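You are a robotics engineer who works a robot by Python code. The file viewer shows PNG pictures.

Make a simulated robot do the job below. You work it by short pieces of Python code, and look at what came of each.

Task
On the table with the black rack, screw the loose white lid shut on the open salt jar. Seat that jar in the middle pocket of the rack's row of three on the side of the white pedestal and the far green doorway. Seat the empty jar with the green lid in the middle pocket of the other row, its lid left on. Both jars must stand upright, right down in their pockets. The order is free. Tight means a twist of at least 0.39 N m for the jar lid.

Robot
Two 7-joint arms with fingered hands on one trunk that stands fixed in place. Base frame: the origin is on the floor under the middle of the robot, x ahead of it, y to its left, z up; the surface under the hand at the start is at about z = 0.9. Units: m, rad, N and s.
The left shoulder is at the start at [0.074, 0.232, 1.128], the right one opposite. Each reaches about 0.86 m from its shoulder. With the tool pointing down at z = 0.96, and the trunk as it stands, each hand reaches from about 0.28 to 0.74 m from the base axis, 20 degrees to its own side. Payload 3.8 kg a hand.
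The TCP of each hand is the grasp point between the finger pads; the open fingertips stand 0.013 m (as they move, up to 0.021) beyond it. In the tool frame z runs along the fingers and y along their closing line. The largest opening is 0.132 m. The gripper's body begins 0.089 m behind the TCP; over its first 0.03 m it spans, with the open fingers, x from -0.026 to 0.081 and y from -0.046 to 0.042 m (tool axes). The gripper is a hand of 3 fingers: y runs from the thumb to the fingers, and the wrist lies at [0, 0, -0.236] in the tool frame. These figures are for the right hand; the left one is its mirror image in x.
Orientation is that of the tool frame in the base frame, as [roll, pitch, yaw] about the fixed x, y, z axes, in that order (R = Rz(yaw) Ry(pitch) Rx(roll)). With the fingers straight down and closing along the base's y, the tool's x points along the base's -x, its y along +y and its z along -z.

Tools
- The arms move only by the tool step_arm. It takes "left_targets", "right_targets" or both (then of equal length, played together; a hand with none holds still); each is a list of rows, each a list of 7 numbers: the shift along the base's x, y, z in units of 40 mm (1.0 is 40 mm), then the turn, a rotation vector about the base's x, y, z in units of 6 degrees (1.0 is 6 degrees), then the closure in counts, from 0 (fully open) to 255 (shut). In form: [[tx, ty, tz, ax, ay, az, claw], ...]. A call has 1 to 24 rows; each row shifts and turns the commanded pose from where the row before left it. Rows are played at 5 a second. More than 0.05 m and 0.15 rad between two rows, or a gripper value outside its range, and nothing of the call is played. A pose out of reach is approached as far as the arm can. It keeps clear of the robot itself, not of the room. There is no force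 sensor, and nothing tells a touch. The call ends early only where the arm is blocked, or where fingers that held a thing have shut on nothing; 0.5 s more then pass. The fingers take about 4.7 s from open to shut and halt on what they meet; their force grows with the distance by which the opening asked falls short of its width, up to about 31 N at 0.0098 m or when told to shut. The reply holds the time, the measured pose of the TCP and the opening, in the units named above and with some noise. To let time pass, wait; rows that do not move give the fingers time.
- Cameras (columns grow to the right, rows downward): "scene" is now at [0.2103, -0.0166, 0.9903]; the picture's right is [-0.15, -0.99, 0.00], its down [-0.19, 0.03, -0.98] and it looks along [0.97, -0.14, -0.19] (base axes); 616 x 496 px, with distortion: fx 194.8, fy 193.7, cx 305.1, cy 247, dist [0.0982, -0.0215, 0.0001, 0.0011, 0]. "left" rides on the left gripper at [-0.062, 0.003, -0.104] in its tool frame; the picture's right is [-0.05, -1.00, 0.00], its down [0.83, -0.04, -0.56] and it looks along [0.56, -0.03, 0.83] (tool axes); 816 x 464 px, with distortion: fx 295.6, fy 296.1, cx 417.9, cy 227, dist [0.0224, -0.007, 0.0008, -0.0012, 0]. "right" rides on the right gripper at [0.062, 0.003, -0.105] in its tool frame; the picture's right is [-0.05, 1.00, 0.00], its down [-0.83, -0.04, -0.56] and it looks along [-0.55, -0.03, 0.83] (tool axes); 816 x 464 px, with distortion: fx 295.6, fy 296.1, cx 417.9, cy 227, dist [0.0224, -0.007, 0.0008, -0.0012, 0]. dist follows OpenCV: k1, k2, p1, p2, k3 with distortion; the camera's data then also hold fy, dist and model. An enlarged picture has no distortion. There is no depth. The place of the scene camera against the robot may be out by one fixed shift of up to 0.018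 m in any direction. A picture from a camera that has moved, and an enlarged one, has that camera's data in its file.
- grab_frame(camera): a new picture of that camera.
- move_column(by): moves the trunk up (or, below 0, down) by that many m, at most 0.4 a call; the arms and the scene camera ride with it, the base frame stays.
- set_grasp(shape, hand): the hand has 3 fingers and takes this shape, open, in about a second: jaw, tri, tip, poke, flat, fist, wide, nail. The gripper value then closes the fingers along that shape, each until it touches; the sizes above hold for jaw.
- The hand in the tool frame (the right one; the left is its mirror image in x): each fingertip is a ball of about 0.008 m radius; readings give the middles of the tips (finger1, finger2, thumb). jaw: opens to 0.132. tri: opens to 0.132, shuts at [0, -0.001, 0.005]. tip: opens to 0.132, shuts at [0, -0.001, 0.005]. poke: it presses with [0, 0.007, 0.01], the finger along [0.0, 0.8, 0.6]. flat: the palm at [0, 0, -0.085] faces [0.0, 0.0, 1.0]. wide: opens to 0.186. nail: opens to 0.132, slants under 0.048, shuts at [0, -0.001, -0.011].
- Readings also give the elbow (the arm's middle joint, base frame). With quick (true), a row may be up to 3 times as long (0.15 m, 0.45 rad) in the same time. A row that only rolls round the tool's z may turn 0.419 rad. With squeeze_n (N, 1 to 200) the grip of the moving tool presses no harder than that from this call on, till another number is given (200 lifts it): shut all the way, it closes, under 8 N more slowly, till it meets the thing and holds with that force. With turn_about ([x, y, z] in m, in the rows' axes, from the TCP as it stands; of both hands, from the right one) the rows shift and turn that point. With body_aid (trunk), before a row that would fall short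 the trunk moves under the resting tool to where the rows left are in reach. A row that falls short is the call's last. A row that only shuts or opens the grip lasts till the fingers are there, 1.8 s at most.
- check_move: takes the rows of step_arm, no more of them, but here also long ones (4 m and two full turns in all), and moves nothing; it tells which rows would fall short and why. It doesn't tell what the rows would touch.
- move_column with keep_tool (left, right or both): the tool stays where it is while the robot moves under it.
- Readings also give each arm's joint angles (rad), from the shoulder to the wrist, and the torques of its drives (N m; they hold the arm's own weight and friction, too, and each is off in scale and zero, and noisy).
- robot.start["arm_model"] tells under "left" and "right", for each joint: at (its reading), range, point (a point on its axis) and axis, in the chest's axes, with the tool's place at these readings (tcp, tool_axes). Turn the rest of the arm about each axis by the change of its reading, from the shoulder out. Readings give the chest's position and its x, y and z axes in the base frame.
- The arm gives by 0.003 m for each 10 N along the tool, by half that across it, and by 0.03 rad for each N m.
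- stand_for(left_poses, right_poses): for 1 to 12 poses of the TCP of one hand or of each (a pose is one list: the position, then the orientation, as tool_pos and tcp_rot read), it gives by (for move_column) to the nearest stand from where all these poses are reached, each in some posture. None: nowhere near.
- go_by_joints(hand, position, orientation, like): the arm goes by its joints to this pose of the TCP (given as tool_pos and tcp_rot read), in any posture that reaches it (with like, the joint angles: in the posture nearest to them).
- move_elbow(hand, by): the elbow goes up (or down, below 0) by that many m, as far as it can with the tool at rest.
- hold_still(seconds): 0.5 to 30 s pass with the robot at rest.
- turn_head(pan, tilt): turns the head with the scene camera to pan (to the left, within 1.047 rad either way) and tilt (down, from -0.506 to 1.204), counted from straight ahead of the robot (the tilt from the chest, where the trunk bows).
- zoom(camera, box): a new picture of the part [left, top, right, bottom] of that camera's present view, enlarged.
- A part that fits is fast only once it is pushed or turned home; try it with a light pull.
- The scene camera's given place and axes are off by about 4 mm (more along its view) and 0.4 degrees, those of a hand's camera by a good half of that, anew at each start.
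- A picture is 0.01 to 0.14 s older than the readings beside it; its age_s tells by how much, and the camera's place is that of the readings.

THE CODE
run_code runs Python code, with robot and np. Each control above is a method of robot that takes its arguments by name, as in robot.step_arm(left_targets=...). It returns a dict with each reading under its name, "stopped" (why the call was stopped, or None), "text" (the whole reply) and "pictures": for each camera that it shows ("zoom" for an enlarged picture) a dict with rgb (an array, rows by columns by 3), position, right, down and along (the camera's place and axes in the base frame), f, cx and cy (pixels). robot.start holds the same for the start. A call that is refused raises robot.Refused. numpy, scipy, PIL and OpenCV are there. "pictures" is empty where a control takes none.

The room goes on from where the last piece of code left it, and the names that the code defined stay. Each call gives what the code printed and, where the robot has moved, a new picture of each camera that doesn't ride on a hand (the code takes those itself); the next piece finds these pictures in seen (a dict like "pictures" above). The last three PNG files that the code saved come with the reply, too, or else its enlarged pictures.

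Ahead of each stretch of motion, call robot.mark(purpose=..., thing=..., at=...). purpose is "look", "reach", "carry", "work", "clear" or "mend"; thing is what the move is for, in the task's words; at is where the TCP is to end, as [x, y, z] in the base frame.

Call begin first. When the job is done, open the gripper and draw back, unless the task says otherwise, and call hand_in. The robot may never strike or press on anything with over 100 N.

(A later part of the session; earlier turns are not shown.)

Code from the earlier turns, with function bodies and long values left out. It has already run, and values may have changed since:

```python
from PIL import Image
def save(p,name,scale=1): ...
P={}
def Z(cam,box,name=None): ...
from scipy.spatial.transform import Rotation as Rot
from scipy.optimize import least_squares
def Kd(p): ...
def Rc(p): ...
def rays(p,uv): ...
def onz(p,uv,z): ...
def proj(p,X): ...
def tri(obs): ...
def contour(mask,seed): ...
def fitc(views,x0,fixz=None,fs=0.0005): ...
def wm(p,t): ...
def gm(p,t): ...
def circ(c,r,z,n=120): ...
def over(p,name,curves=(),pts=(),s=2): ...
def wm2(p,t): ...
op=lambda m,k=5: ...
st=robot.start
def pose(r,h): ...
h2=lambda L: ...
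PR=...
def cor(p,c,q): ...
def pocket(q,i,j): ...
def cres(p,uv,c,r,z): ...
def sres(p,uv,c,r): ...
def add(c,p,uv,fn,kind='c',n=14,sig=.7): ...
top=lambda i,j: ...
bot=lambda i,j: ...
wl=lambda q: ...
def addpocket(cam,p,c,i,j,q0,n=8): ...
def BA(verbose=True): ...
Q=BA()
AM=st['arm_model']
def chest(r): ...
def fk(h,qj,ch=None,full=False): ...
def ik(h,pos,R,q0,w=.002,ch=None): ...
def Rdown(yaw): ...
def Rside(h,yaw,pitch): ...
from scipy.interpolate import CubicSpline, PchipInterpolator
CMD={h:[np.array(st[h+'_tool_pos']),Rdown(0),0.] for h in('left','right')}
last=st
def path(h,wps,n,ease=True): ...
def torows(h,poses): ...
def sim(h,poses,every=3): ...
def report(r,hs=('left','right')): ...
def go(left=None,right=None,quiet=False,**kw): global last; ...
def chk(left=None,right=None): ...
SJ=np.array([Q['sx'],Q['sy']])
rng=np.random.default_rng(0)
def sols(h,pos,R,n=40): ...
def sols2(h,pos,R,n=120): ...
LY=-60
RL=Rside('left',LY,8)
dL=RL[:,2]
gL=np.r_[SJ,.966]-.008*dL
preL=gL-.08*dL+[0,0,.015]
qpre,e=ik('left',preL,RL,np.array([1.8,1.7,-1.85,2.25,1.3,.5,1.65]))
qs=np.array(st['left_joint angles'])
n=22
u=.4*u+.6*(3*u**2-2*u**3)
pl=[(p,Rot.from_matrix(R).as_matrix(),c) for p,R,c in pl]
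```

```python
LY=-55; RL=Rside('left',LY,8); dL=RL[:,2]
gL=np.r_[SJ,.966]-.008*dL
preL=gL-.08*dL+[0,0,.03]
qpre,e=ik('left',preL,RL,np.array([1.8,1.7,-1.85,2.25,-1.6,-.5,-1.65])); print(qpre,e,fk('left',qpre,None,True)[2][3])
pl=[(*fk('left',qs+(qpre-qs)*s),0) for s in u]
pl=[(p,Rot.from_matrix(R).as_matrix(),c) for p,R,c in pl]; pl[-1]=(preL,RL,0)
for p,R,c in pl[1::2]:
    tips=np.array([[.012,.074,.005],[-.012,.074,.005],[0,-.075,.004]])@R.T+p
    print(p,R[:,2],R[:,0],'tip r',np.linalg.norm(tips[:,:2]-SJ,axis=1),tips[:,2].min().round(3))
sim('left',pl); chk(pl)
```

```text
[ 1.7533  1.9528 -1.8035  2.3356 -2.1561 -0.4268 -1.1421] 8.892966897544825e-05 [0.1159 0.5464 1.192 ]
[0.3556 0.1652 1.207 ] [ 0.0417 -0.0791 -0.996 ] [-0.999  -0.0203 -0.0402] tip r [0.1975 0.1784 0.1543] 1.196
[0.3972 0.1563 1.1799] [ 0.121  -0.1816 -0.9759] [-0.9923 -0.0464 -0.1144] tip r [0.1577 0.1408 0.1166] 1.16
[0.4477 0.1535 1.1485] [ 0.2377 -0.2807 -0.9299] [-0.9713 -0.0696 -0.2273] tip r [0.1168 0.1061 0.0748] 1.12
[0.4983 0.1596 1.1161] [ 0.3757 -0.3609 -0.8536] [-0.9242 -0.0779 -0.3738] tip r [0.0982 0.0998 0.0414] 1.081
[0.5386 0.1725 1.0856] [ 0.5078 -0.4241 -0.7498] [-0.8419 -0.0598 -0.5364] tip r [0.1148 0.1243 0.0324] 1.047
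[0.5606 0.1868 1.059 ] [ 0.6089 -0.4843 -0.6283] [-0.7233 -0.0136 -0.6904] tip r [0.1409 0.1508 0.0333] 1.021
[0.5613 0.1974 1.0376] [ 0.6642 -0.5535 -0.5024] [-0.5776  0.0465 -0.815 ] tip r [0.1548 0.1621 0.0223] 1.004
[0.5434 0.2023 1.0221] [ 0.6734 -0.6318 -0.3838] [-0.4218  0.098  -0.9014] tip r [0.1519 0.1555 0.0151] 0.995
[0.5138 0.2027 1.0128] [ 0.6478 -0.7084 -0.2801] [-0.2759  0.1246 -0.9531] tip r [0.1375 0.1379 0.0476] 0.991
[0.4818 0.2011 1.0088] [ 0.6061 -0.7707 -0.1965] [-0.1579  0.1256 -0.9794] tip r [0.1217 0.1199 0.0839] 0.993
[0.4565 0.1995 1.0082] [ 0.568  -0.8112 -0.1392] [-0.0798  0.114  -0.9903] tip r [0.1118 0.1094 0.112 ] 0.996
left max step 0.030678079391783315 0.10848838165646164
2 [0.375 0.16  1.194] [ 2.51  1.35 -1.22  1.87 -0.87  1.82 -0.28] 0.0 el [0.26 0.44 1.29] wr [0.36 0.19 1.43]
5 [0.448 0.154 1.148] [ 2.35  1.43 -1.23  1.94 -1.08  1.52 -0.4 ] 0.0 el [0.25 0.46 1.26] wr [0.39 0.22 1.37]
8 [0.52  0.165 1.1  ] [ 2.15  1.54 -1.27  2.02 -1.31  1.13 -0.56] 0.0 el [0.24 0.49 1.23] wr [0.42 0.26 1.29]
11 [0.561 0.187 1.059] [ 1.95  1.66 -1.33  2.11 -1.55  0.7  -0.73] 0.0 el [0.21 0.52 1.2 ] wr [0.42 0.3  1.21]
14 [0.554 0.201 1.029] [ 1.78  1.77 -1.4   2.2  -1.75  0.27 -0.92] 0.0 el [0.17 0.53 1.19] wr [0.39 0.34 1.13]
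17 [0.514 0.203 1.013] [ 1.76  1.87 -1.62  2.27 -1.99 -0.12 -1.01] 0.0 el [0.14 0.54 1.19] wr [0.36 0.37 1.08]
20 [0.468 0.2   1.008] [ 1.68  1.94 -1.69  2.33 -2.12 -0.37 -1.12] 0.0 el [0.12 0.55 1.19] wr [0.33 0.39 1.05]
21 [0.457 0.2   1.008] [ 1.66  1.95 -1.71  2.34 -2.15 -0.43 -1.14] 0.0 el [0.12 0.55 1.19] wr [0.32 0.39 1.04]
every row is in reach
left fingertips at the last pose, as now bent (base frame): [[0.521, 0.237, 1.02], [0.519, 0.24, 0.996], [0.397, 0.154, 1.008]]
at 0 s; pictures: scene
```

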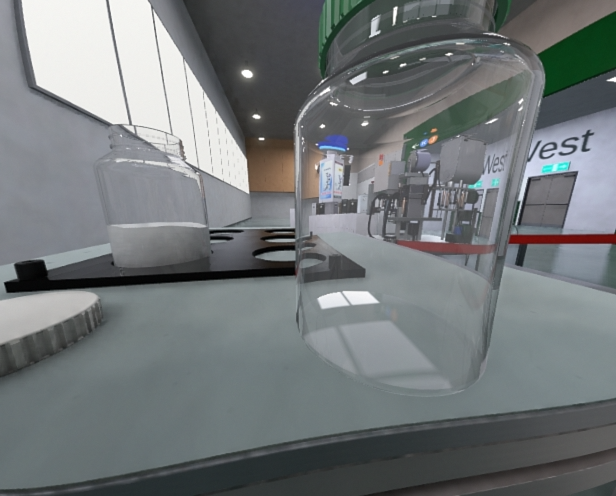

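```python
def wristpath(h,qa,qb,posfn,us):
    out=[];rg=np.array(AM[h]['range'])
    for s in us:
        ql=qa+(qb-qa)*s; p=posfn(s)
        f=lambda x:np.r_[fk(h,np.r_[x,ql[4:]])[0]-p,.003*(x-ql[:4])]
        r=least_squares(f,ql[:4],bounds=(rg[:4,0],rg[:4,1]-.04)); pp,R=fk(h,np.r_[r.x,ql[4:]])
        out.append((pp,Rot.from_matrix(R).as_matrix(),0))
    return out
preL=gL-.06*dL+[0,0,.03]
qpre,e=ik('left',preL,RL,qpre); print(qpre)
pf=PchipInterpolator([0,.5,1],[CMD['left'][0],[.425,.195,1.125],preL])
n=24;u=np.arange(1,n+1)/n
pl=wristpath('left',qs,qpre,pf,u); pl[-1]=(preL,RL,0)
for p,R,c in pl[1::2]:
    tips=np.array([[.012,.074,.005],[-.012,.074,.005],[0,-.075,.004]])@R.T+p
    print(p,R[:,2],R[:,0],'tip r',np.linalg.norm(tips[:,:2]-SJ,axis=1),tips[:,2].min().round(3))
sim('left',pl); chk(pl)
```

```text
[ 1.7614  1.8857 -1.7935  2.3271 -2.0238 -0.3959 -1.2614]
[0.3485 0.1799 1.2114] [ 0.1722 -0.1411 -0.9749] [-0.9849 -0.0064 -0.1731] tip r [0.2087 0.1903 0.1604] 1.194
[0.3673 0.185  1.195 ] [ 0.33   -0.2449 -0.9117] [-0.9404 -0.0013 -0.34  ] tip r [0.1913 0.1751 0.145 ] 1.169
[0.3847 0.1892 1.1782] [ 0.4563 -0.3253 -0.8283] [-0.8745  0.0083 -0.485 ] tip r [0.175  0.1615 0.1328] 1.147
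[0.4003 0.1923 1.1609] [ 0.5484 -0.3901 -0.7397] [-0.7981  0.0201 -0.6022] tip r [0.1612 0.1504 0.1229] 1.128
[0.4139 0.1943 1.1432] [ 0.6105 -0.4456 -0.6548] [-0.7192  0.0344 -0.6939] tip r [0.1499 0.1414 0.1151] 1.109
[0.4258 0.1949 1.125 ] [ 0.6247 -0.5654 -0.5385] [-0.6797 -0.0543 -0.7315] tip r [0.1368 0.132  0.1071] 1.083
[0.444  0.1938 1.1057] [ 0.6462 -0.6259 -0.4367] [-0.6203 -0.0974 -0.7783] tip r [0.1234 0.1224 0.0934] 1.061
[0.4547 0.1929 1.0859] [ 0.665  -0.6682 -0.3336] [-0.5486 -0.134  -0.8253] tip r [0.1153 0.1173 0.0875] 1.041
[0.457  0.1921 1.0668] [ 0.6788 -0.6981 -0.2277] [-0.4662 -0.1701 -0.8682] tip r [0.1103 0.1139 0.0898] 1.023
[0.4595 0.1904 1.0472] [ 0.6533 -0.7078 -0.2689] [-0.3352  0.0482 -0.9409] tip r [0.1115 0.1108 0.0955] 1.019
[0.4642 0.1874 1.0266] [ 0.6173 -0.7556 -0.219 ] [-0.2054  0.114  -0.972 ] tip r [0.1056 0.1037 0.0971] 1.008
[0.4679 0.1833 1.0055] [ 0.568  -0.8112 -0.1392] [-0.0798  0.114  -0.9903] tip r [0.0979 0.0957 0.0982] 0.993
left max step 0.013678239177355847 0.1952333683573842
2 [0.358 0.183 1.203] [ 2.53  1.52 -1.14  2.04 -0.91  1.73 -0.33] 0.0 el [0.21 0.48 1.28] wr [0.3  0.23 1.43]
5 [0.385 0.189 1.178] [ 2.43  1.74 -1.13  2.25 -1.07  1.43 -0.47] 0.0 el [0.17 0.52 1.25] wr [0.28 0.27 1.37]
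8 [0.407 0.193 1.152] [ 2.33  1.91 -1.19  2.4  -1.22  1.11 -0.61] 0.0 el [0.12 0.54 1.22] wr [0.27 0.29 1.32]
11 [0.426 0.195 1.125] [ 2.22  2.08 -1.35  2.48 -1.27  0.7  -0.78] 0.0 el [0.08 0.55 1.21] wr [0.28 0.33 1.25]
14 [0.45  0.193 1.096] [ 2.09  2.09 -1.53  2.49 -1.4   0.32 -0.91] 0.0 el [0.07 0.55 1.2 ] wr [0.3  0.35 1.19]
17 [0.457 0.192 1.067] [ 1.78  2.07 -1.52  2.51 -1.29 -0.08 -1.26] 0.0004 el [0.08 0.54 1.21] wr [0.3  0.36 1.12]
20 [0.462 0.189 1.037] [ 1.69  2.01 -1.51  2.45 -1.79 -0.11 -1.19] 0.0002 el [0.1  0.54 1.2 ] wr [0.31 0.36 1.1 ]
23 [0.468 0.183 1.005] [ 1.58  1.89 -1.6   2.33 -2.02 -0.39 -1.25] 0.0 el [0.14 0.54 1.19] wr [0.33 0.38 1.04]
every row is in reach
left fingertips at the last pose, as now bent (base frame): [[0.532, 0.221, 1.017], [0.53, 0.224, 0.993], [0.409, 0.138, 1.005]]
at 0 s; pictures: scene
```

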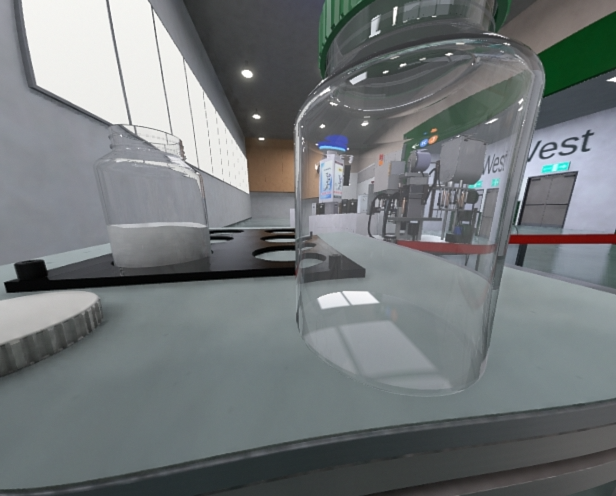

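```python
pf=PchipInterpolator([0,.5,1],[CMD['left'][0],[.458,.19,1.14],preL])
pl=wristpath('left',qs,qpre,pf,u); pl[-1]=(preL,RL,0)
for p,R,c in pl[1::2]:
    tips=np.array([[.012,.074,.005],[-.012,.074,.005],[0,-.075,.004]])@R.T+p
    print(p,R[:,2],R[:,0],'tip r',np.linalg.norm(tips[:,:2]-SJ,axis=1),tips[:,2].min().round(3))
sim('left',pl); chk(pl)
midL=pl[13]
R0=Rot.from_matrix(Rdown(0))
rv=np.array([(Rot.from_matrix(R)*R0.inv()).as_rotvec() for p,R,c in pl])
B=np.c_[u*(1-u),u*u*(1-u)]; co=np.linalg.lstsq(B,rv-u[:,None]*rv[-1],rcond=None)[0]
def poseL(s): return (pf(s),(Rot.from_rotvec(s*rv[-1]+np.array([s*(1-s),s*s*(1-s)])@co)*R0).as_matrix(),0)
pl2=[poseL(s) for s in u]
sim('left',pl2,2); chk(pl2)
```

```text
[0.3595 0.1784 1.2158] [ 0.1512 -0.1651 -0.9746] [-0.9884 -0.0406 -0.1465] tip r [0.2005 0.1829 0.1473] 1.197
[0.3887 0.1822 1.203 ] [ 0.2995 -0.2736 -0.914 ] [-0.9537 -0.057  -0.2954] tip r [0.1759 0.1614 0.1203] 1.174
[0.4146 0.1854 1.1889] [ 0.4261 -0.3486 -0.8348] [-0.8984 -0.0544 -0.4358] tip r [0.1549 0.1442 0.0992] 1.155
[0.4357 0.1879 1.1736] [ 0.5256 -0.4062 -0.7475] [-0.8267 -0.0366 -0.5614] tip r [0.1399 0.133  0.0844] 1.137
[0.4507 0.1894 1.1572] [ 0.5985 -0.4565 -0.6583] [-0.7426 -0.0077 -0.6697] tip r [0.1308 0.1268 0.0763] 1.12
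[0.458 0.19  1.14 ] [ 0.6471 -0.5056 -0.5706] [-0.6491  0.0272 -0.7603] tip r [0.1256 0.123  0.0761] 1.105
[0.4609 0.1899 1.1214] [ 0.6729 -0.5551 -0.4889] [-0.5546  0.0586 -0.83  ] tip r [0.1217 0.1197 0.0797] 1.089
[0.4638 0.1895 1.1011] [ 0.6768 -0.6149 -0.4049] [-0.4776  0.0519 -0.877 ] tip r [0.1172 0.1162 0.0821] 1.069
[0.466  0.1888 1.0792] [ 0.6711 -0.6692 -0.3193] [-0.4033  0.0319 -0.9145] tip r [0.1127 0.1127 0.0846] 1.048
[0.4667 0.1877 1.0559] [ 0.6513 -0.7056 -0.2793] [-0.2894  0.1093 -0.9509] tip r [0.1098 0.1082 0.0899] 1.033
[0.4676 0.1859 1.0313] [ 0.6174 -0.7578 -0.2109] [-0.1917  0.115  -0.9747] tip r [0.1045 0.1027 0.0939] 1.013
[0.4679 0.1833 1.0055] [ 0.568  -0.8112 -0.1392] [-0.0798  0.114  -0.9903] tip r [0.0979 0.0957 0.0982] 0.993
left max step 0.01678051084356472 0.11968560652173656
2 [0.374 0.18  1.21 ] [ 2.52  1.5  -1.16  1.96 -0.92  1.73 -0.33] 0.0 el [0.22 0.47 1.28] wr [0.32 0.23 1.43]
5 [0.415 0.185 1.189] [ 2.41  1.67 -1.15  2.12 -1.07  1.44 -0.47] 0.0 el [0.19 0.51 1.25] wr [0.31 0.27 1.39]
8 [0.444 0.189 1.166] [ 2.29  1.81 -1.19  2.26 -1.22  1.12 -0.6 ] 0.0 el [0.16 0.53 1.23] wr [0.31 0.29 1.33]
11 [0.458 0.19  1.14 ] [ 2.19  1.93 -1.27  2.38 -1.37  0.81 -0.74] 0.0 el [0.12 0.54 1.22] wr [0.31 0.31 1.27]
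14 [0.462 0.19  1.112] [ 2.08  2.02 -1.38  2.46 -1.53  0.5  -0.87] 0.0 el [0.1  0.54 1.21] wr [0.3  0.33 1.22]
17 [0.466 0.189 1.079] [ 1.96  2.04 -1.54  2.48 -1.7   0.15 -0.95] 0.0 el [0.09 0.55 1.2 ] wr [0.31 0.35 1.15]
20 [0.467 0.187 1.044] [ 1.88  2.   -1.68  2.44 -1.86 -0.1  -1.13] 0.0 el [0.1  0.55 1.2 ] wr [0.32 0.36 1.1 ]
23 [0.468 0.183 1.005] [ 1.76  1.89 -1.79  2.33 -2.02 -0.4  -1.26] 0.0 el [0.14 0.54 1.19] wr [0.33 0.38 1.04]
every row is in reach
left fingertips at the last pose, as now bent (base frame): [[0.532, 0.221, 1.017], [0.53, 0.224, 0.993], [0.408, 0.138, 1.005]]
left max step 0.016778999812899806 0.11482444549123247
1 [0.36  0.178 1.216] [ 2.56  1.43 -1.17  1.92 -0.87  1.84 -0.3 ] 0.0 el [0.23 0.46 1.3 ] wr [0.32 0.21 1.45]
3 [0.389 0.182 1.203] [ 2.49  1.55 -1.15  2.02 -0.98  1.65 -0.39] 0.0 el [0.21 0.48 1.27] wr [0.32 0.24 1.42]
5 [0.415 0.185 1.189] [ 2.41  1.66 -1.15  2.12 -1.08  1.44 -0.47] 0.0 el [0.19 0.5  1.25] wr [0.31 0.27 1.39]
7 [0.436 0.188 1.174] [ 2.33  1.76 -1.17  2.21 -1.17  1.23 -0.56] 0.0 el [0.17 0.52 1.24] wr [0.31 0.28 1.35]
9 [0.451 0.189 1.157] [ 2.25  1.85 -1.21  2.29 -1.26  1.01 -0.65] 0.0 el [0.14 0.53 1.23] wr [0.31 0.3  1.31]
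11 [0.458 0.19  1.14 ] [ 2.18  1.93 -1.27  2.37 -1.35  0.8  -0.73] 0.0 el [0.12 0.54 1.22] wr [0.31 0.31 1.27]
13 [0.461 0.19  1.121] [ 2.11  2.   -1.34  2.44 -1.46  0.59 -0.82] 0.0 el [0.1  0.54 1.21] wr [0.3  0.32 1.24]
15 [0.463 0.19  1.101] [ 2.04  2.04 -1.43  2.48 -1.58  0.38 -0.9 ] 0.0 el [0.09 0.54 1.21] wr [0.3  0.33 1.2 ]
17 [0.465 0.189 1.079] [ 1.96  2.04 -1.52  2.48 -1.73  0.18 -0.97] 0.0 el [0.09 0.54 1.2 ] wr [0.31 0.34 1.16]
19 [0.467 0.188 1.056] [ 2.06  2.02 -1.79  2.46 -1.9  -0.   -1.03] 0.0003 el [0.1  0.55 1.2 ] wr [0.31 0.36 1.12]
21 [0.468 0.186 1.031] [ 2.    1.97 -1.9   2.41 -1.93 -0.2  -1.2 ] 0.0 el [0.11 0.55 1.19] wr [0.32 0.37 1.08]
23 [0.468 0.183 1.005] [ 1.92  1.88 -1.96  2.32 -2.03 -0.4  -1.27] 0.0 el [0.14 0.54 1.19] wr [0.33 0.38 1.04]
every row is in reach
left fingertips at the last pose, as now bent (base frame): [[0.532, 0.221, 1.017], [0.53, 0.224, 0.993], [0.409, 0.138, 1.005]]
at 0 s; pictures: scene
```

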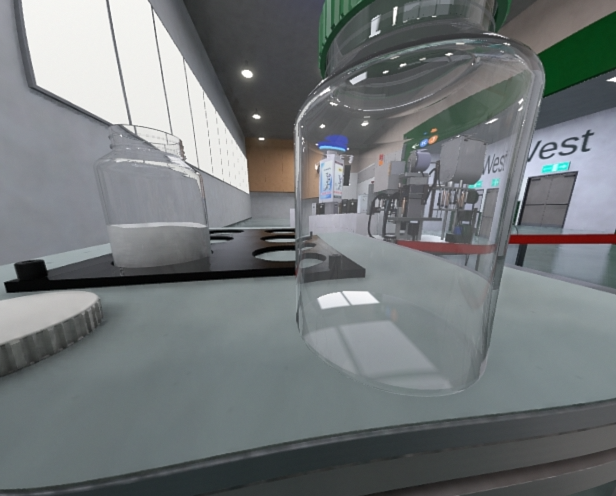

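```python
robot.mark(purpose='reach',thing='open salt jar',at=[float(v) for v in gL])
r=go(left=pl2[:13])
def grab(c,name):
    p=robot.grab_frame(camera=c)['pictures'][c]; P[name]=p; return p
def model(q):
    C=[np.vstack([circ(pocket(q,i,j),q['pr'],q['zt']+q['th'],60) for i in(-1,0,1) for j in(0,1)]),circ((q['sx'],q['sy']),q['sr'],q['sz'],60),circ((q['gx'],q['gy']),q['gr'],q['gz'],60),circ((q['wx'],q['wy']),q['wr'],q['zt']+q['wh'],60)]
    return C
p=grab('left','left1'); over(cor(p,'left',Q),'a.png',model(Q))
```

```text
t 3.1 stopped None chest [0.0315, -0.0004, 1.1055]
left [0.4595 0.1902 1.1315] err mm [0.  0.2 0.5] rot err deg [-0.08 -0.11 -0.04] gap 0.1321 
  tips [[-0.0118, 0.0738, 0.0042], [0.0112, 0.0735, 0.0052], [-0.0002, -0.0753, 0.0043]] 
  q [2.058, 1.974, -1.21, 2.412, -1.395, 0.684, -0.775] tau [6.05, 0.43, 5.54, -3.11, -0.15, -0.61, 0.08] el [0.1076, 0.5386, 1.214]
at 3 s; pictures: scene, a.png
```

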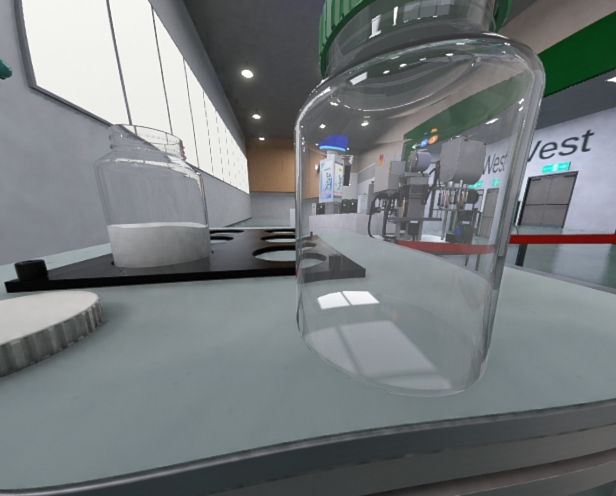

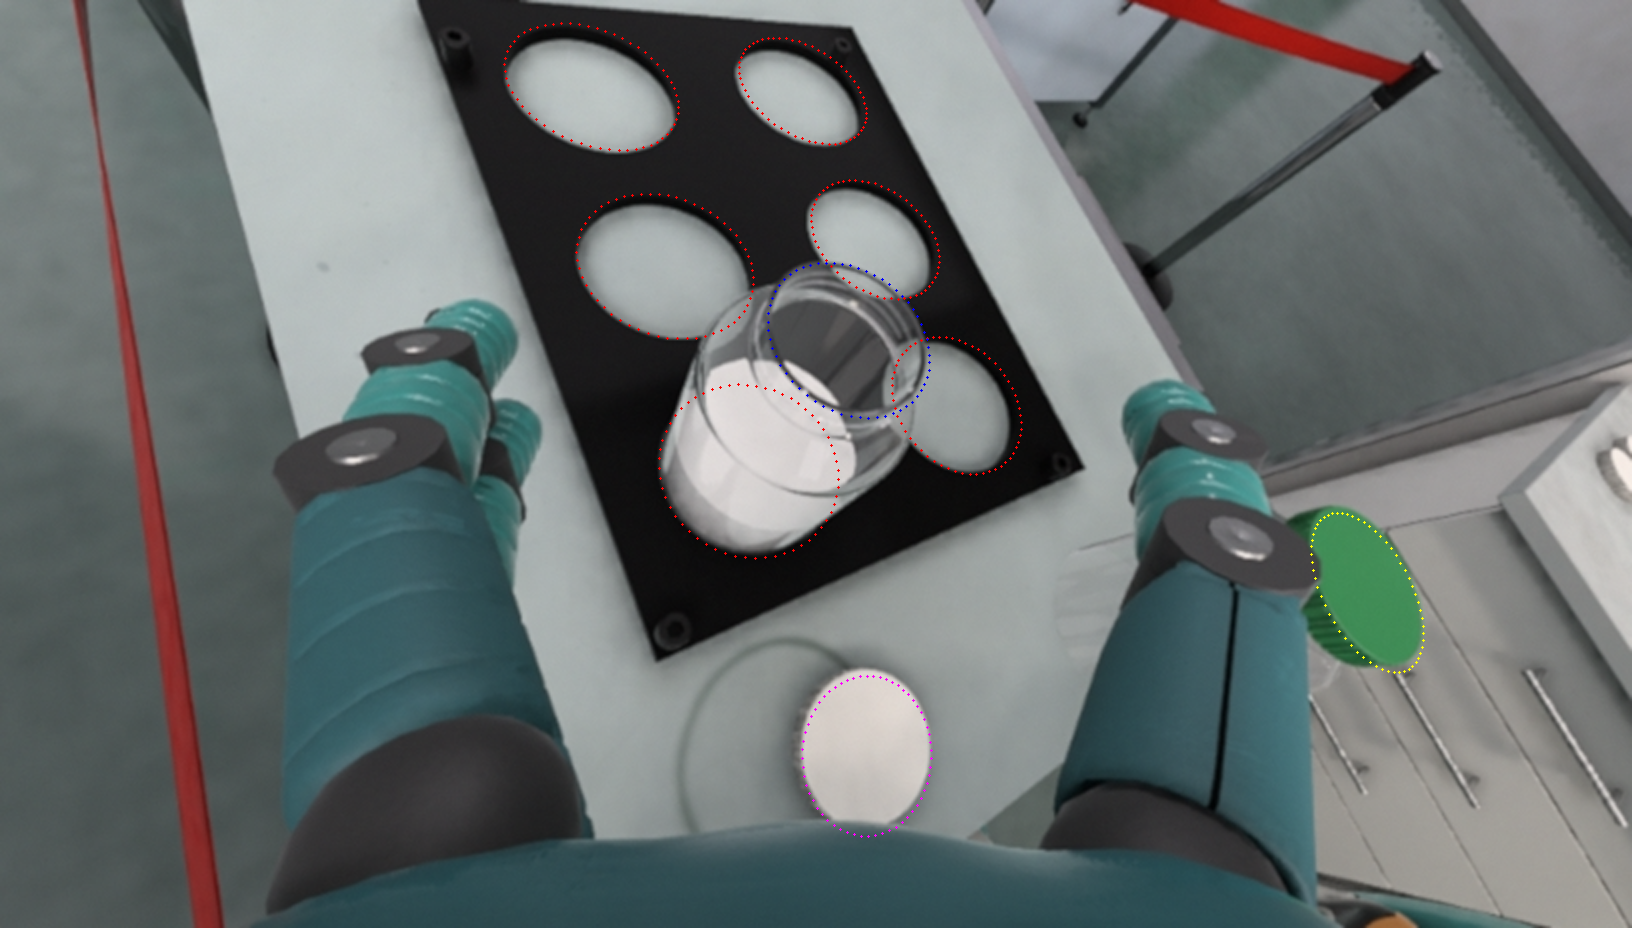

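```python
L2=Z('left',[240,0,520,180],'l2.png'); L3=Z('left',[320,120,520,290],'l3.png'); L4=Z('left',[370,320,500,430],'l4.png')
for n in['l2.png','l3.png','l4.png']: save(P[n],n,2); print(P[n]['position'],P[n]['along'])
```

```text
[0.4302 0.2488 1.2348] [ 0.1898 -0.4677 -0.8633]
[0.4302 0.2488 1.2348] [ 0.1898 -0.4677 -0.8633]
[0.4302 0.2488 1.2348] [ 0.1898 -0.4677 -0.8633]
at 3 s; pictures: l2.png, l3.png, l4.png
```

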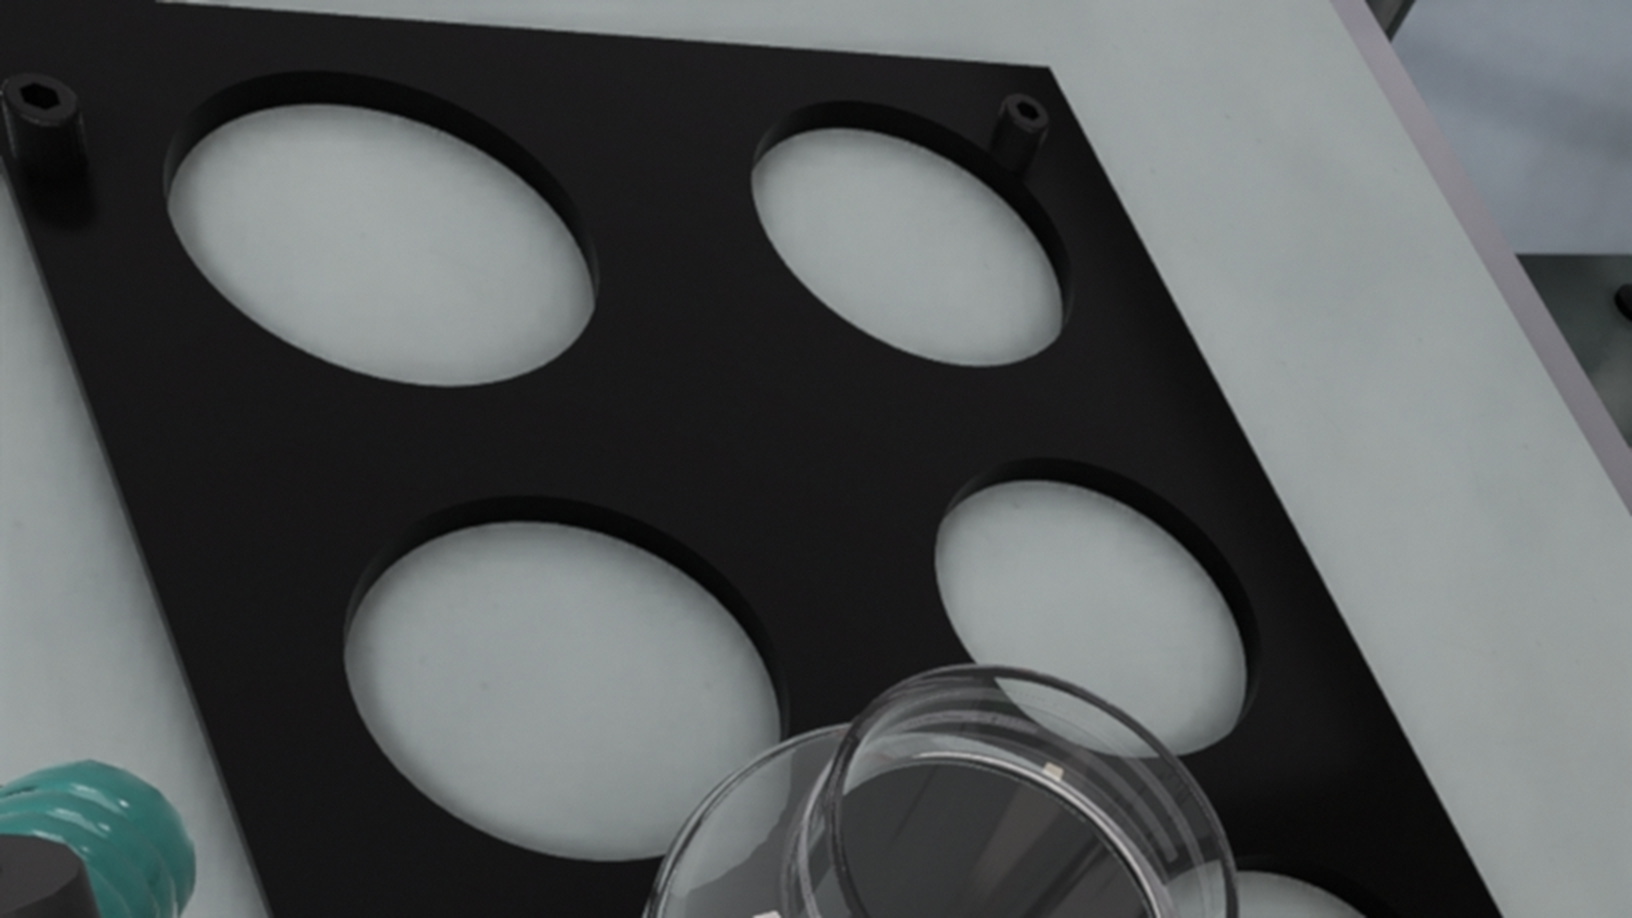

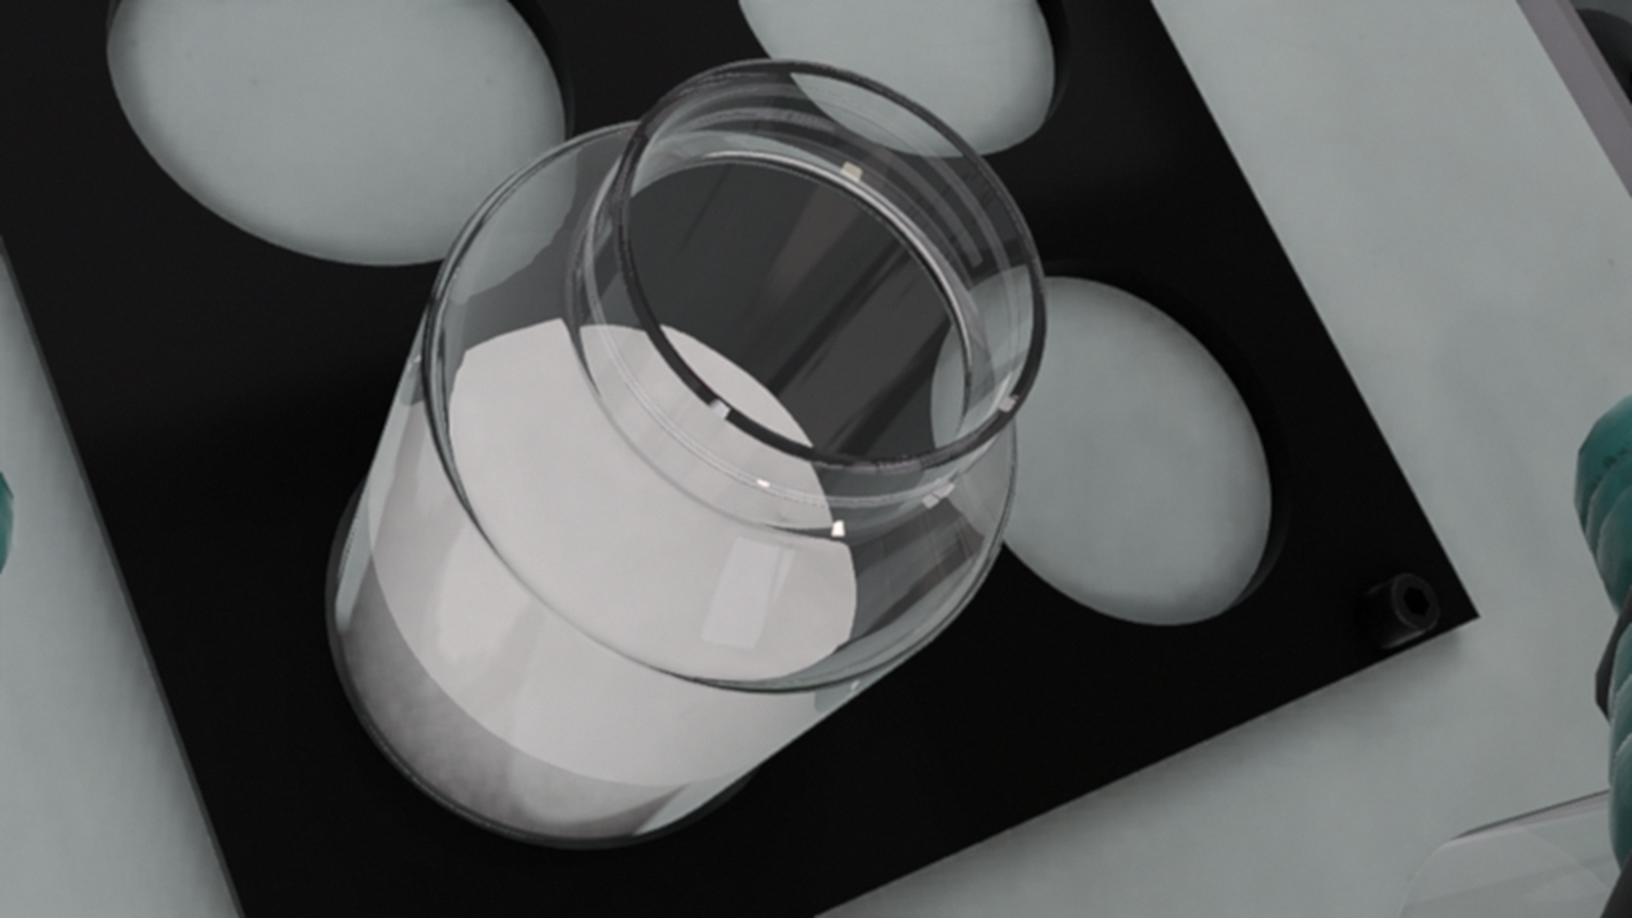

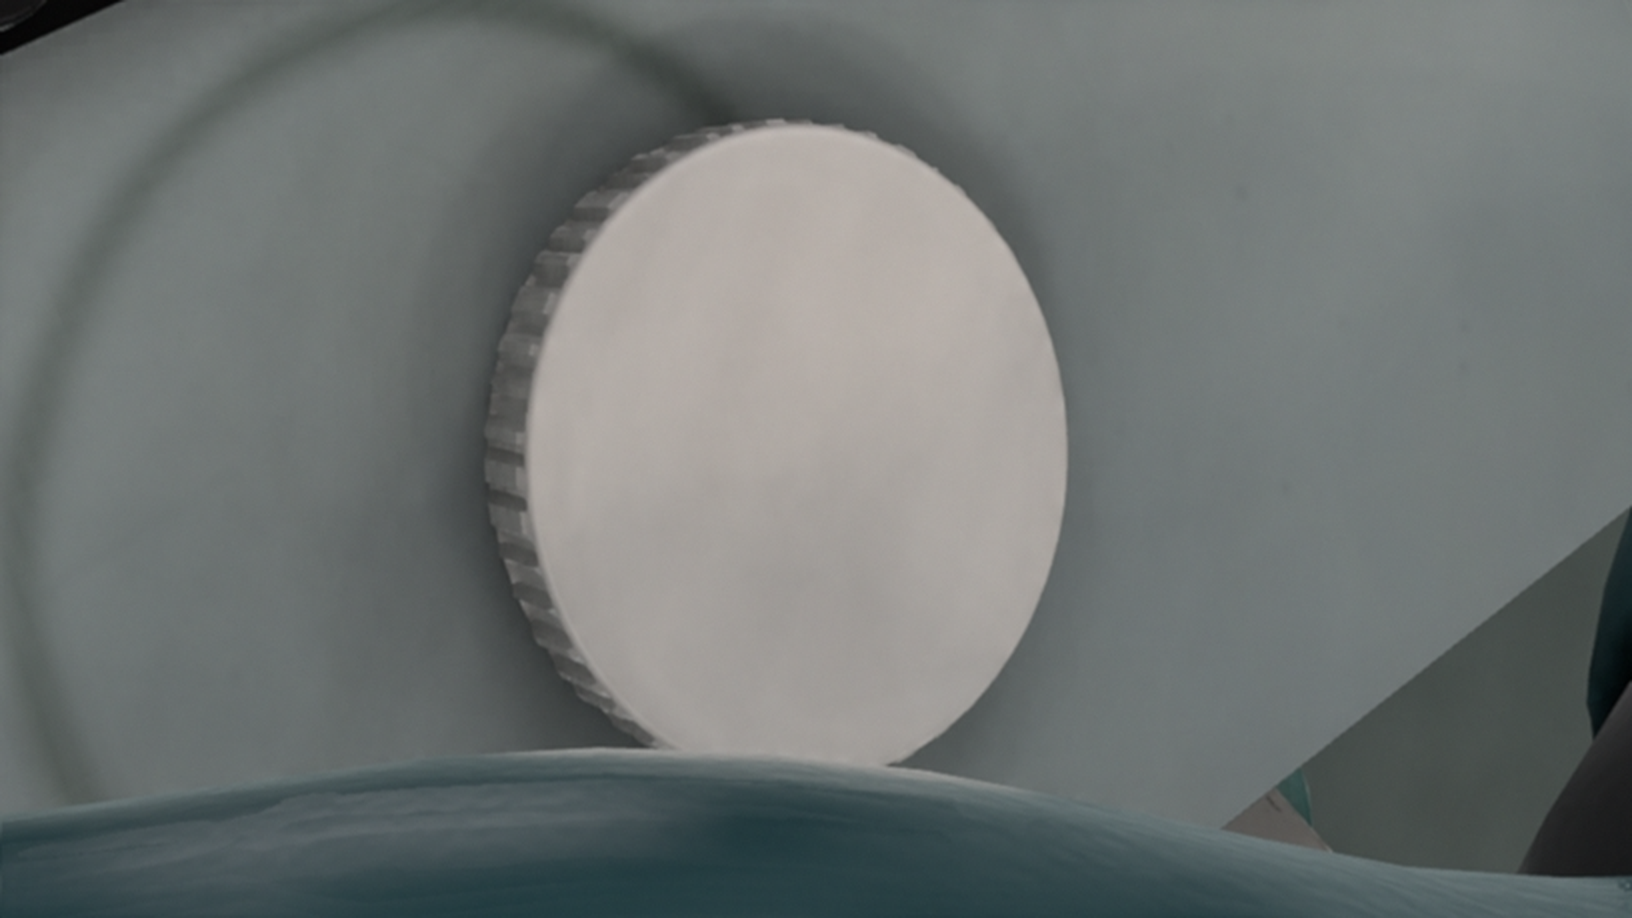

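```python
m=L2['rgb'][...,1]>65
addpocket('left',L2,contour(m,(190,120)),1,1,Q); addpocket('left',L2,contour(m,(450,120)),1,0,Q)
mm=m.copy(); yy,xx=np.mgrid[:459,:816]; mm&=~((xx>320)&(yy>355))
c=contour(mm,(270,340)); addpocket('left',L2,c[~((c[:,0]>315)&(c[:,1]>350))],0,1,Q)
mm=m&(yy<325); c=contour(mm,(540,290)); addpocket('left',L2,c[c[:,1]<320],0,0,Q)
mm=(L3['rgb'][...,1]>50)&(xx>530); c=contour(mm,(570,230)); c=c[c[:,0]>535]; add('left',L3,c[c[:,1]<280],bot(-1,0),sig=1)
mouth=lambda q:((q['sx'],q['sy']),q['sr'],q['sz'])
add('left',L3,h2([(780,65),(880,92),(960,150),(1020,235),(1040,320),(1010,402),(940,457),(870,466),(790,451),(720,408),(660,338),(624,240),(640,135),(700,82)]),mouth,sig=1.5)
add('left',L3,h2([(407,380),(372,470),(352,525),(760,760),(850,703),(900,668)]),lambda q:((q['sx'],q['sy']),q['sR']),'s',sig=1.5)
add('left',L4,h2([(800,125),(950,182),(1040,305),(1067,450),(1040,610),(960,724),(640,715),(560,600),(529,450),(560,305),(650,182)]),wl,sig=2.5)
Q=BA(); print([pocket(Q,i,j) for i,j in((-1,1),(0,0),(0,1))])
over(cor(L3,'left',Q),'a.png',model(Q))
```

```text
zt 0.8998(0.0022); th 0.0098(0.0002); px 0.6527(0.0015); py -0.0387(0.0017); dx 0.1445(0.0008); dy 0.1646(0.0010); yaw -0.0012(0.0016); pr 0.0544(0.0003); wx 0.3396(0.0012); wy 0.1283(0.0015); wr 0.0376(0.0002); wh 0.0154(0.0003); wR 0.0385(0.0005); gx 0.3224(0.0012); gy -0.0852(0.0015); gr 0.0378(0.0003); gR 0.0383(0.0003); gz 1.0629(0.0013); sx 0.5081(0.0011); sy 0.1263(0.0016); sr 0.0324(0.0002); sz 1.0601(0.0013); sR 0.0516(0.0003); gB 0.0517(0.0004); scenet0 0.0064(0.0015); scener0 0.0012(0.0006); scenet1 0.0139(0.0020); scener1 0.0058(0.0018); scenet2 0.0037(0.0012); scener2 -0.0010(0.0009); leftt0 0.0012(0.0017); leftr0 0.0009(0.0009); leftt1 0.0020(0.0012); leftr1 -0.0049(0.0011); leftt2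 -0.0054(0.0010); leftr2 -0.0025(0.0014); rightt0 -0.0003(0.0015); rightr0 -0.0002(0.0011); rightt1 -0.0007(0.0011); rightr1 0.0059(0.0015); rightt2 0.0059(0.0008); rightr2 0.0006(0.0014)
[0.6, 0.3, 1.0, 0.6, 0.3, 0.4, 0.4, 0.5, 0.4, 0.5, 0.5, 0.5, 0.4, 0.3, 0.3, 1.2, 0.5, 0.5, 0.5, 0.4, 0.4, 0.5, 0.5, 0.3, 0.9, 0.3, 0.1, 0.2, 0.2, 0.4, 0.2, 0.2, 0.3, 0.5, 0.5, 0.5, 0.3, 0.1, 0.9, 1.8, 0.6]
[array([0.5084, 0.1261]), array([ 0.6527, -0.0387]), array([0.6529, 0.1259])]
at 3 s; pictures: a.png
```

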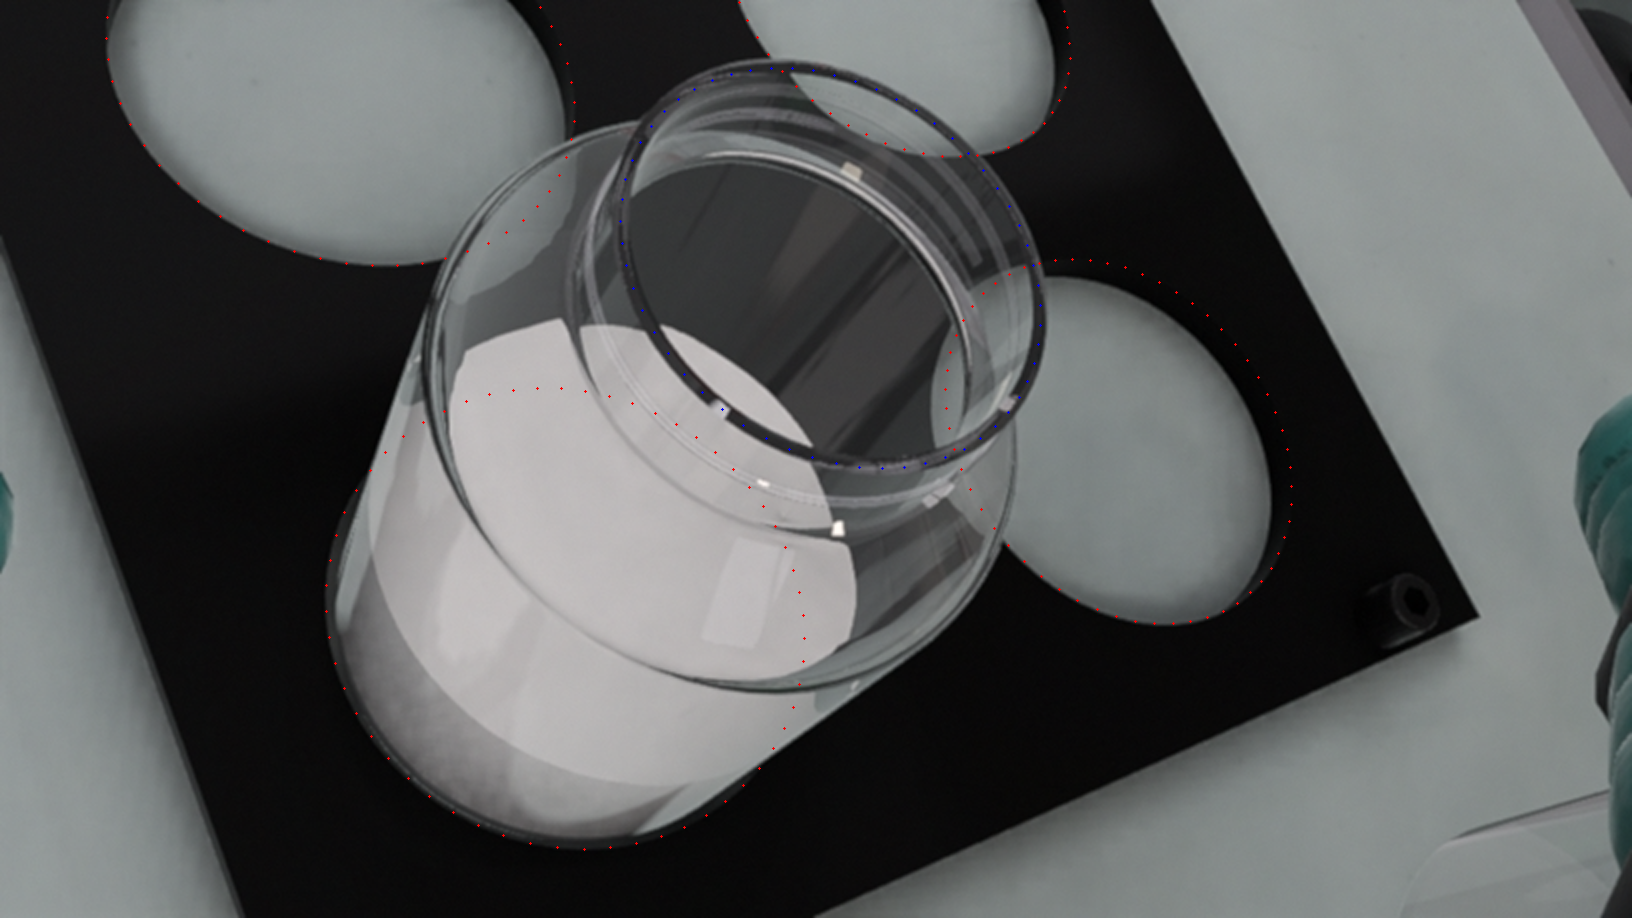

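```python
PR['leftt2']=(0,.005);PR['rightt2']=(0,.005);PR['sx']=(.508,.01)
Q=BA()
SJ=np.array([Q['sx'],Q['sy']]); gL=np.r_[SJ,.966]-.008*dL
pts=np.array([p for p,_,_ in pl2[12:22]]+[gL-.052*dL+[0,0,.026],gL-.026*dL+[0,0,.006],gL])
ss=list(range(10))+[11.3,13.5,16]
sp=PchipInterpolator(ss,pts)
tt=list(range(1,15))+[14.9,15.6,16]
ps=[(sp(t),pl2[min(12+int(t),23)][1],0 if t<13 else 15) for t in tt]
for p,R,c in ps[7:]:
    tips=np.array([[.012,.074,.005],[-.012,.074,.005],[0,-.075,.004]])@R.T+p
    print(p,np.linalg.norm(tips[:,:2]-SJ,axis=1))
t=robot.check_move(left_targets=torows('left',ps))['text']; print(t)
if t.startswith('every'):
    robot.mark(purpose='reach',thing='open salt jar',at=[float(v) for v in gL])
    r=go(left=ps)
    p=grab('left','left2'); over(cor(p,'left',Q),'a.png',model(Q)+[circ(SJ,Q['sR'],.966)])
```

```text
zt 0.9001(0.0022); th 0.0098(0.0002); px 0.6536(0.0017); py -0.0379(0.0017); dx 0.1446(0.0009); dy 0.1647(0.0010); yaw -0.0014(0.0017); pr 0.0544(0.0003); wx 0.3405(0.0012); wy 0.1293(0.0015); wr 0.0376(0.0002); wh 0.0154(0.0003); wR 0.0385(0.0005); gx 0.3231(0.0012); gy -0.0843(0.0015); gr 0.0378(0.0003); gR 0.0383(0.0003); gz 1.0630(0.0014); sx 0.5089(0.0012); sy 0.1272(0.0016); sr 0.0324(0.0002); sz 1.0605(0.0013); sR 0.0516(0.0003); gB 0.0517(0.0004); scenet0 0.0054(0.0015); scener0 0.0012(0.0006); scenet1 0.0134(0.0020); scener1 0.0056(0.0019); scenet2 0.0042(0.0012); scener2 -0.0011(0.0009); leftt0 0.0002(0.0017); leftr0 0.0010(0.0009); leftt1 0.0014(0.0013); leftr1 -0.0049(0.0011); leftt2 -0.0062(0.0010); leftr2 -0.0027(0.0014); rightt0 0.0005(0.0015); rightr0 0.0001(0.0011); rightt1 -0.0001(0.0012); rightr1 0.0056(0.0015); rightt2 0.0061(0.0008); rightr2 0.0002(0.0015)
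[0.5, 0.3, 1.0, 0.6, 0.3, 0.4, 0.4, 0.5, 0.4, 0.5, 0.5, 0.5, 0.4, 0.3, 0.3, 1.2, 0.5, 0.5, 0.5, 0.4, 0.3, 0.5, 0.5, 0.3, 0.9, 0.3, 0.2, 0.3, 0.2, 0.4, 0.2, 0.2, 0.3, 0.5, 0.5, 0.5, 0.3, 0.1, 0.9, 1.8, 0.6]
[0.4672 0.1869 1.0438] [0.1078 0.1059 0.0947]
[0.4676 0.1859 1.0313] [0.1049 0.1029 0.0967]
[0.4696 0.1829 1.0176] [0.1003 0.0982 0.0967]
[0.4736 0.1777 1.0041] [0.0942 0.0922 0.0946]
[0.4788 0.1702 0.9917] [0.0889 0.0871 0.0893]
[0.4862 0.1597 0.9805] [0.0825 0.0811 0.0831]
[0.4927 0.1503 0.9739] [0.0781 0.0771 0.0788]
[0.4981 0.1426 0.9696] [0.0756 0.075  0.0765]
[0.5022 0.1369 0.9675] [0.0745 0.0742 0.0754]
[0.5044 0.1337 0.9671] [0.0741 0.074  0.0751]
every row is in reach
left fingertips at the last pose, as now bent (base frame): [[0.569, 0.171, 0.979], [0.567, 0.174, 0.955], [0.445, 0.088, 0.967]]
t 7.0 stopped None chest [0.0316, -0.0004, 1.1056]
left [0.5047 0.1341 0.967 ] err mm [ 0.3  0.4 -0.1] rot err deg [-0.17 -0.14 -0.06] gap 0.1244 
  tips [[-0.0125, 0.0695, 0.0053], [0.0118, 0.0696, 0.0045], [-0.0004, -0.0704, 0.0044]] 
  q [1.988, 1.588, -2.11, 2.225, -1.58, -0.517, -1.702] tau [9.95, 3.29, 5.52, 0.5, -0.09, -0.79, 0.08] el [0.2257, 0.5158, 1.1835]
at 7 s; pictures: scene, a.png
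```

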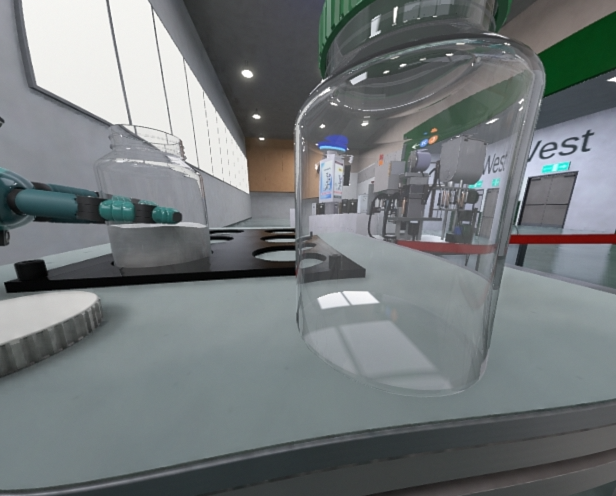

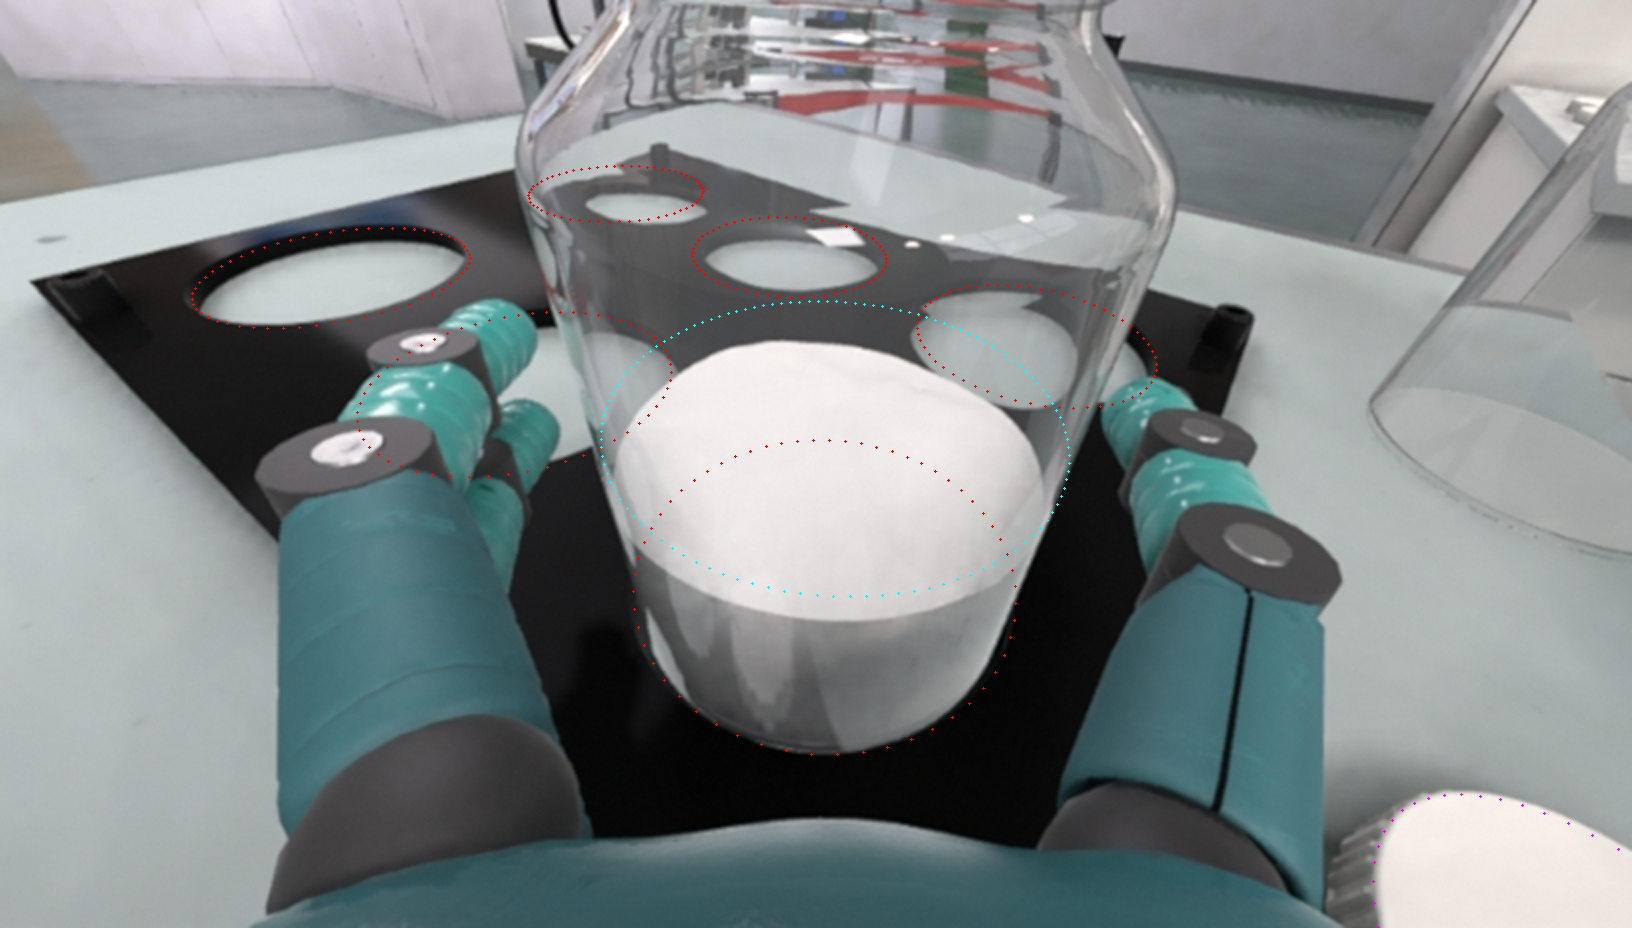

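```python
def tipsW(r,h):
    t,R=pose(r,h); return np.array(r[h+'_fingertips'])@R.T+t
def ball(p,c,r=.008,n=30):
    v=c-p['position'];d=np.linalg.norm(v);v=v/d;a=np.cross(v,[0.3,0.1,1]);a/=np.linalg.norm(a);b=np.cross(v,a)
    t=np.linspace(0,2*np.pi,n)[:,None]; return c+r*d/np.sqrt(d*d-r*r)*(a*np.cos(t)+b*np.sin(t))
L5=Z('left',[200,80,620,390],'l5.png'); r5=robot.grab_frame(camera='left')
pc=cor(L5,'left',Q); over(pc,'a.png',[ball(pc,c) for c in tipsW(last,'left')])
S5=Z('scene',[90,170,220,280],'s5.png')
pc=cor(S5,'scene',Q); over(pc,'b.png',[ball(pc,c) for c in tipsW(last,'left')])
R5=Z('right',[190,130,660,280],'r5.png')
pc=cor(R5,'right',Q); over(pc,'c.png',[ball(pc,c) for c in tipsW(last,'right')])
for n in 'abc': Image.open(n+'.png').save(n+n+'.png')
```

```text
at 7 s; pictures: aa.png, bb.png, cc.png
```

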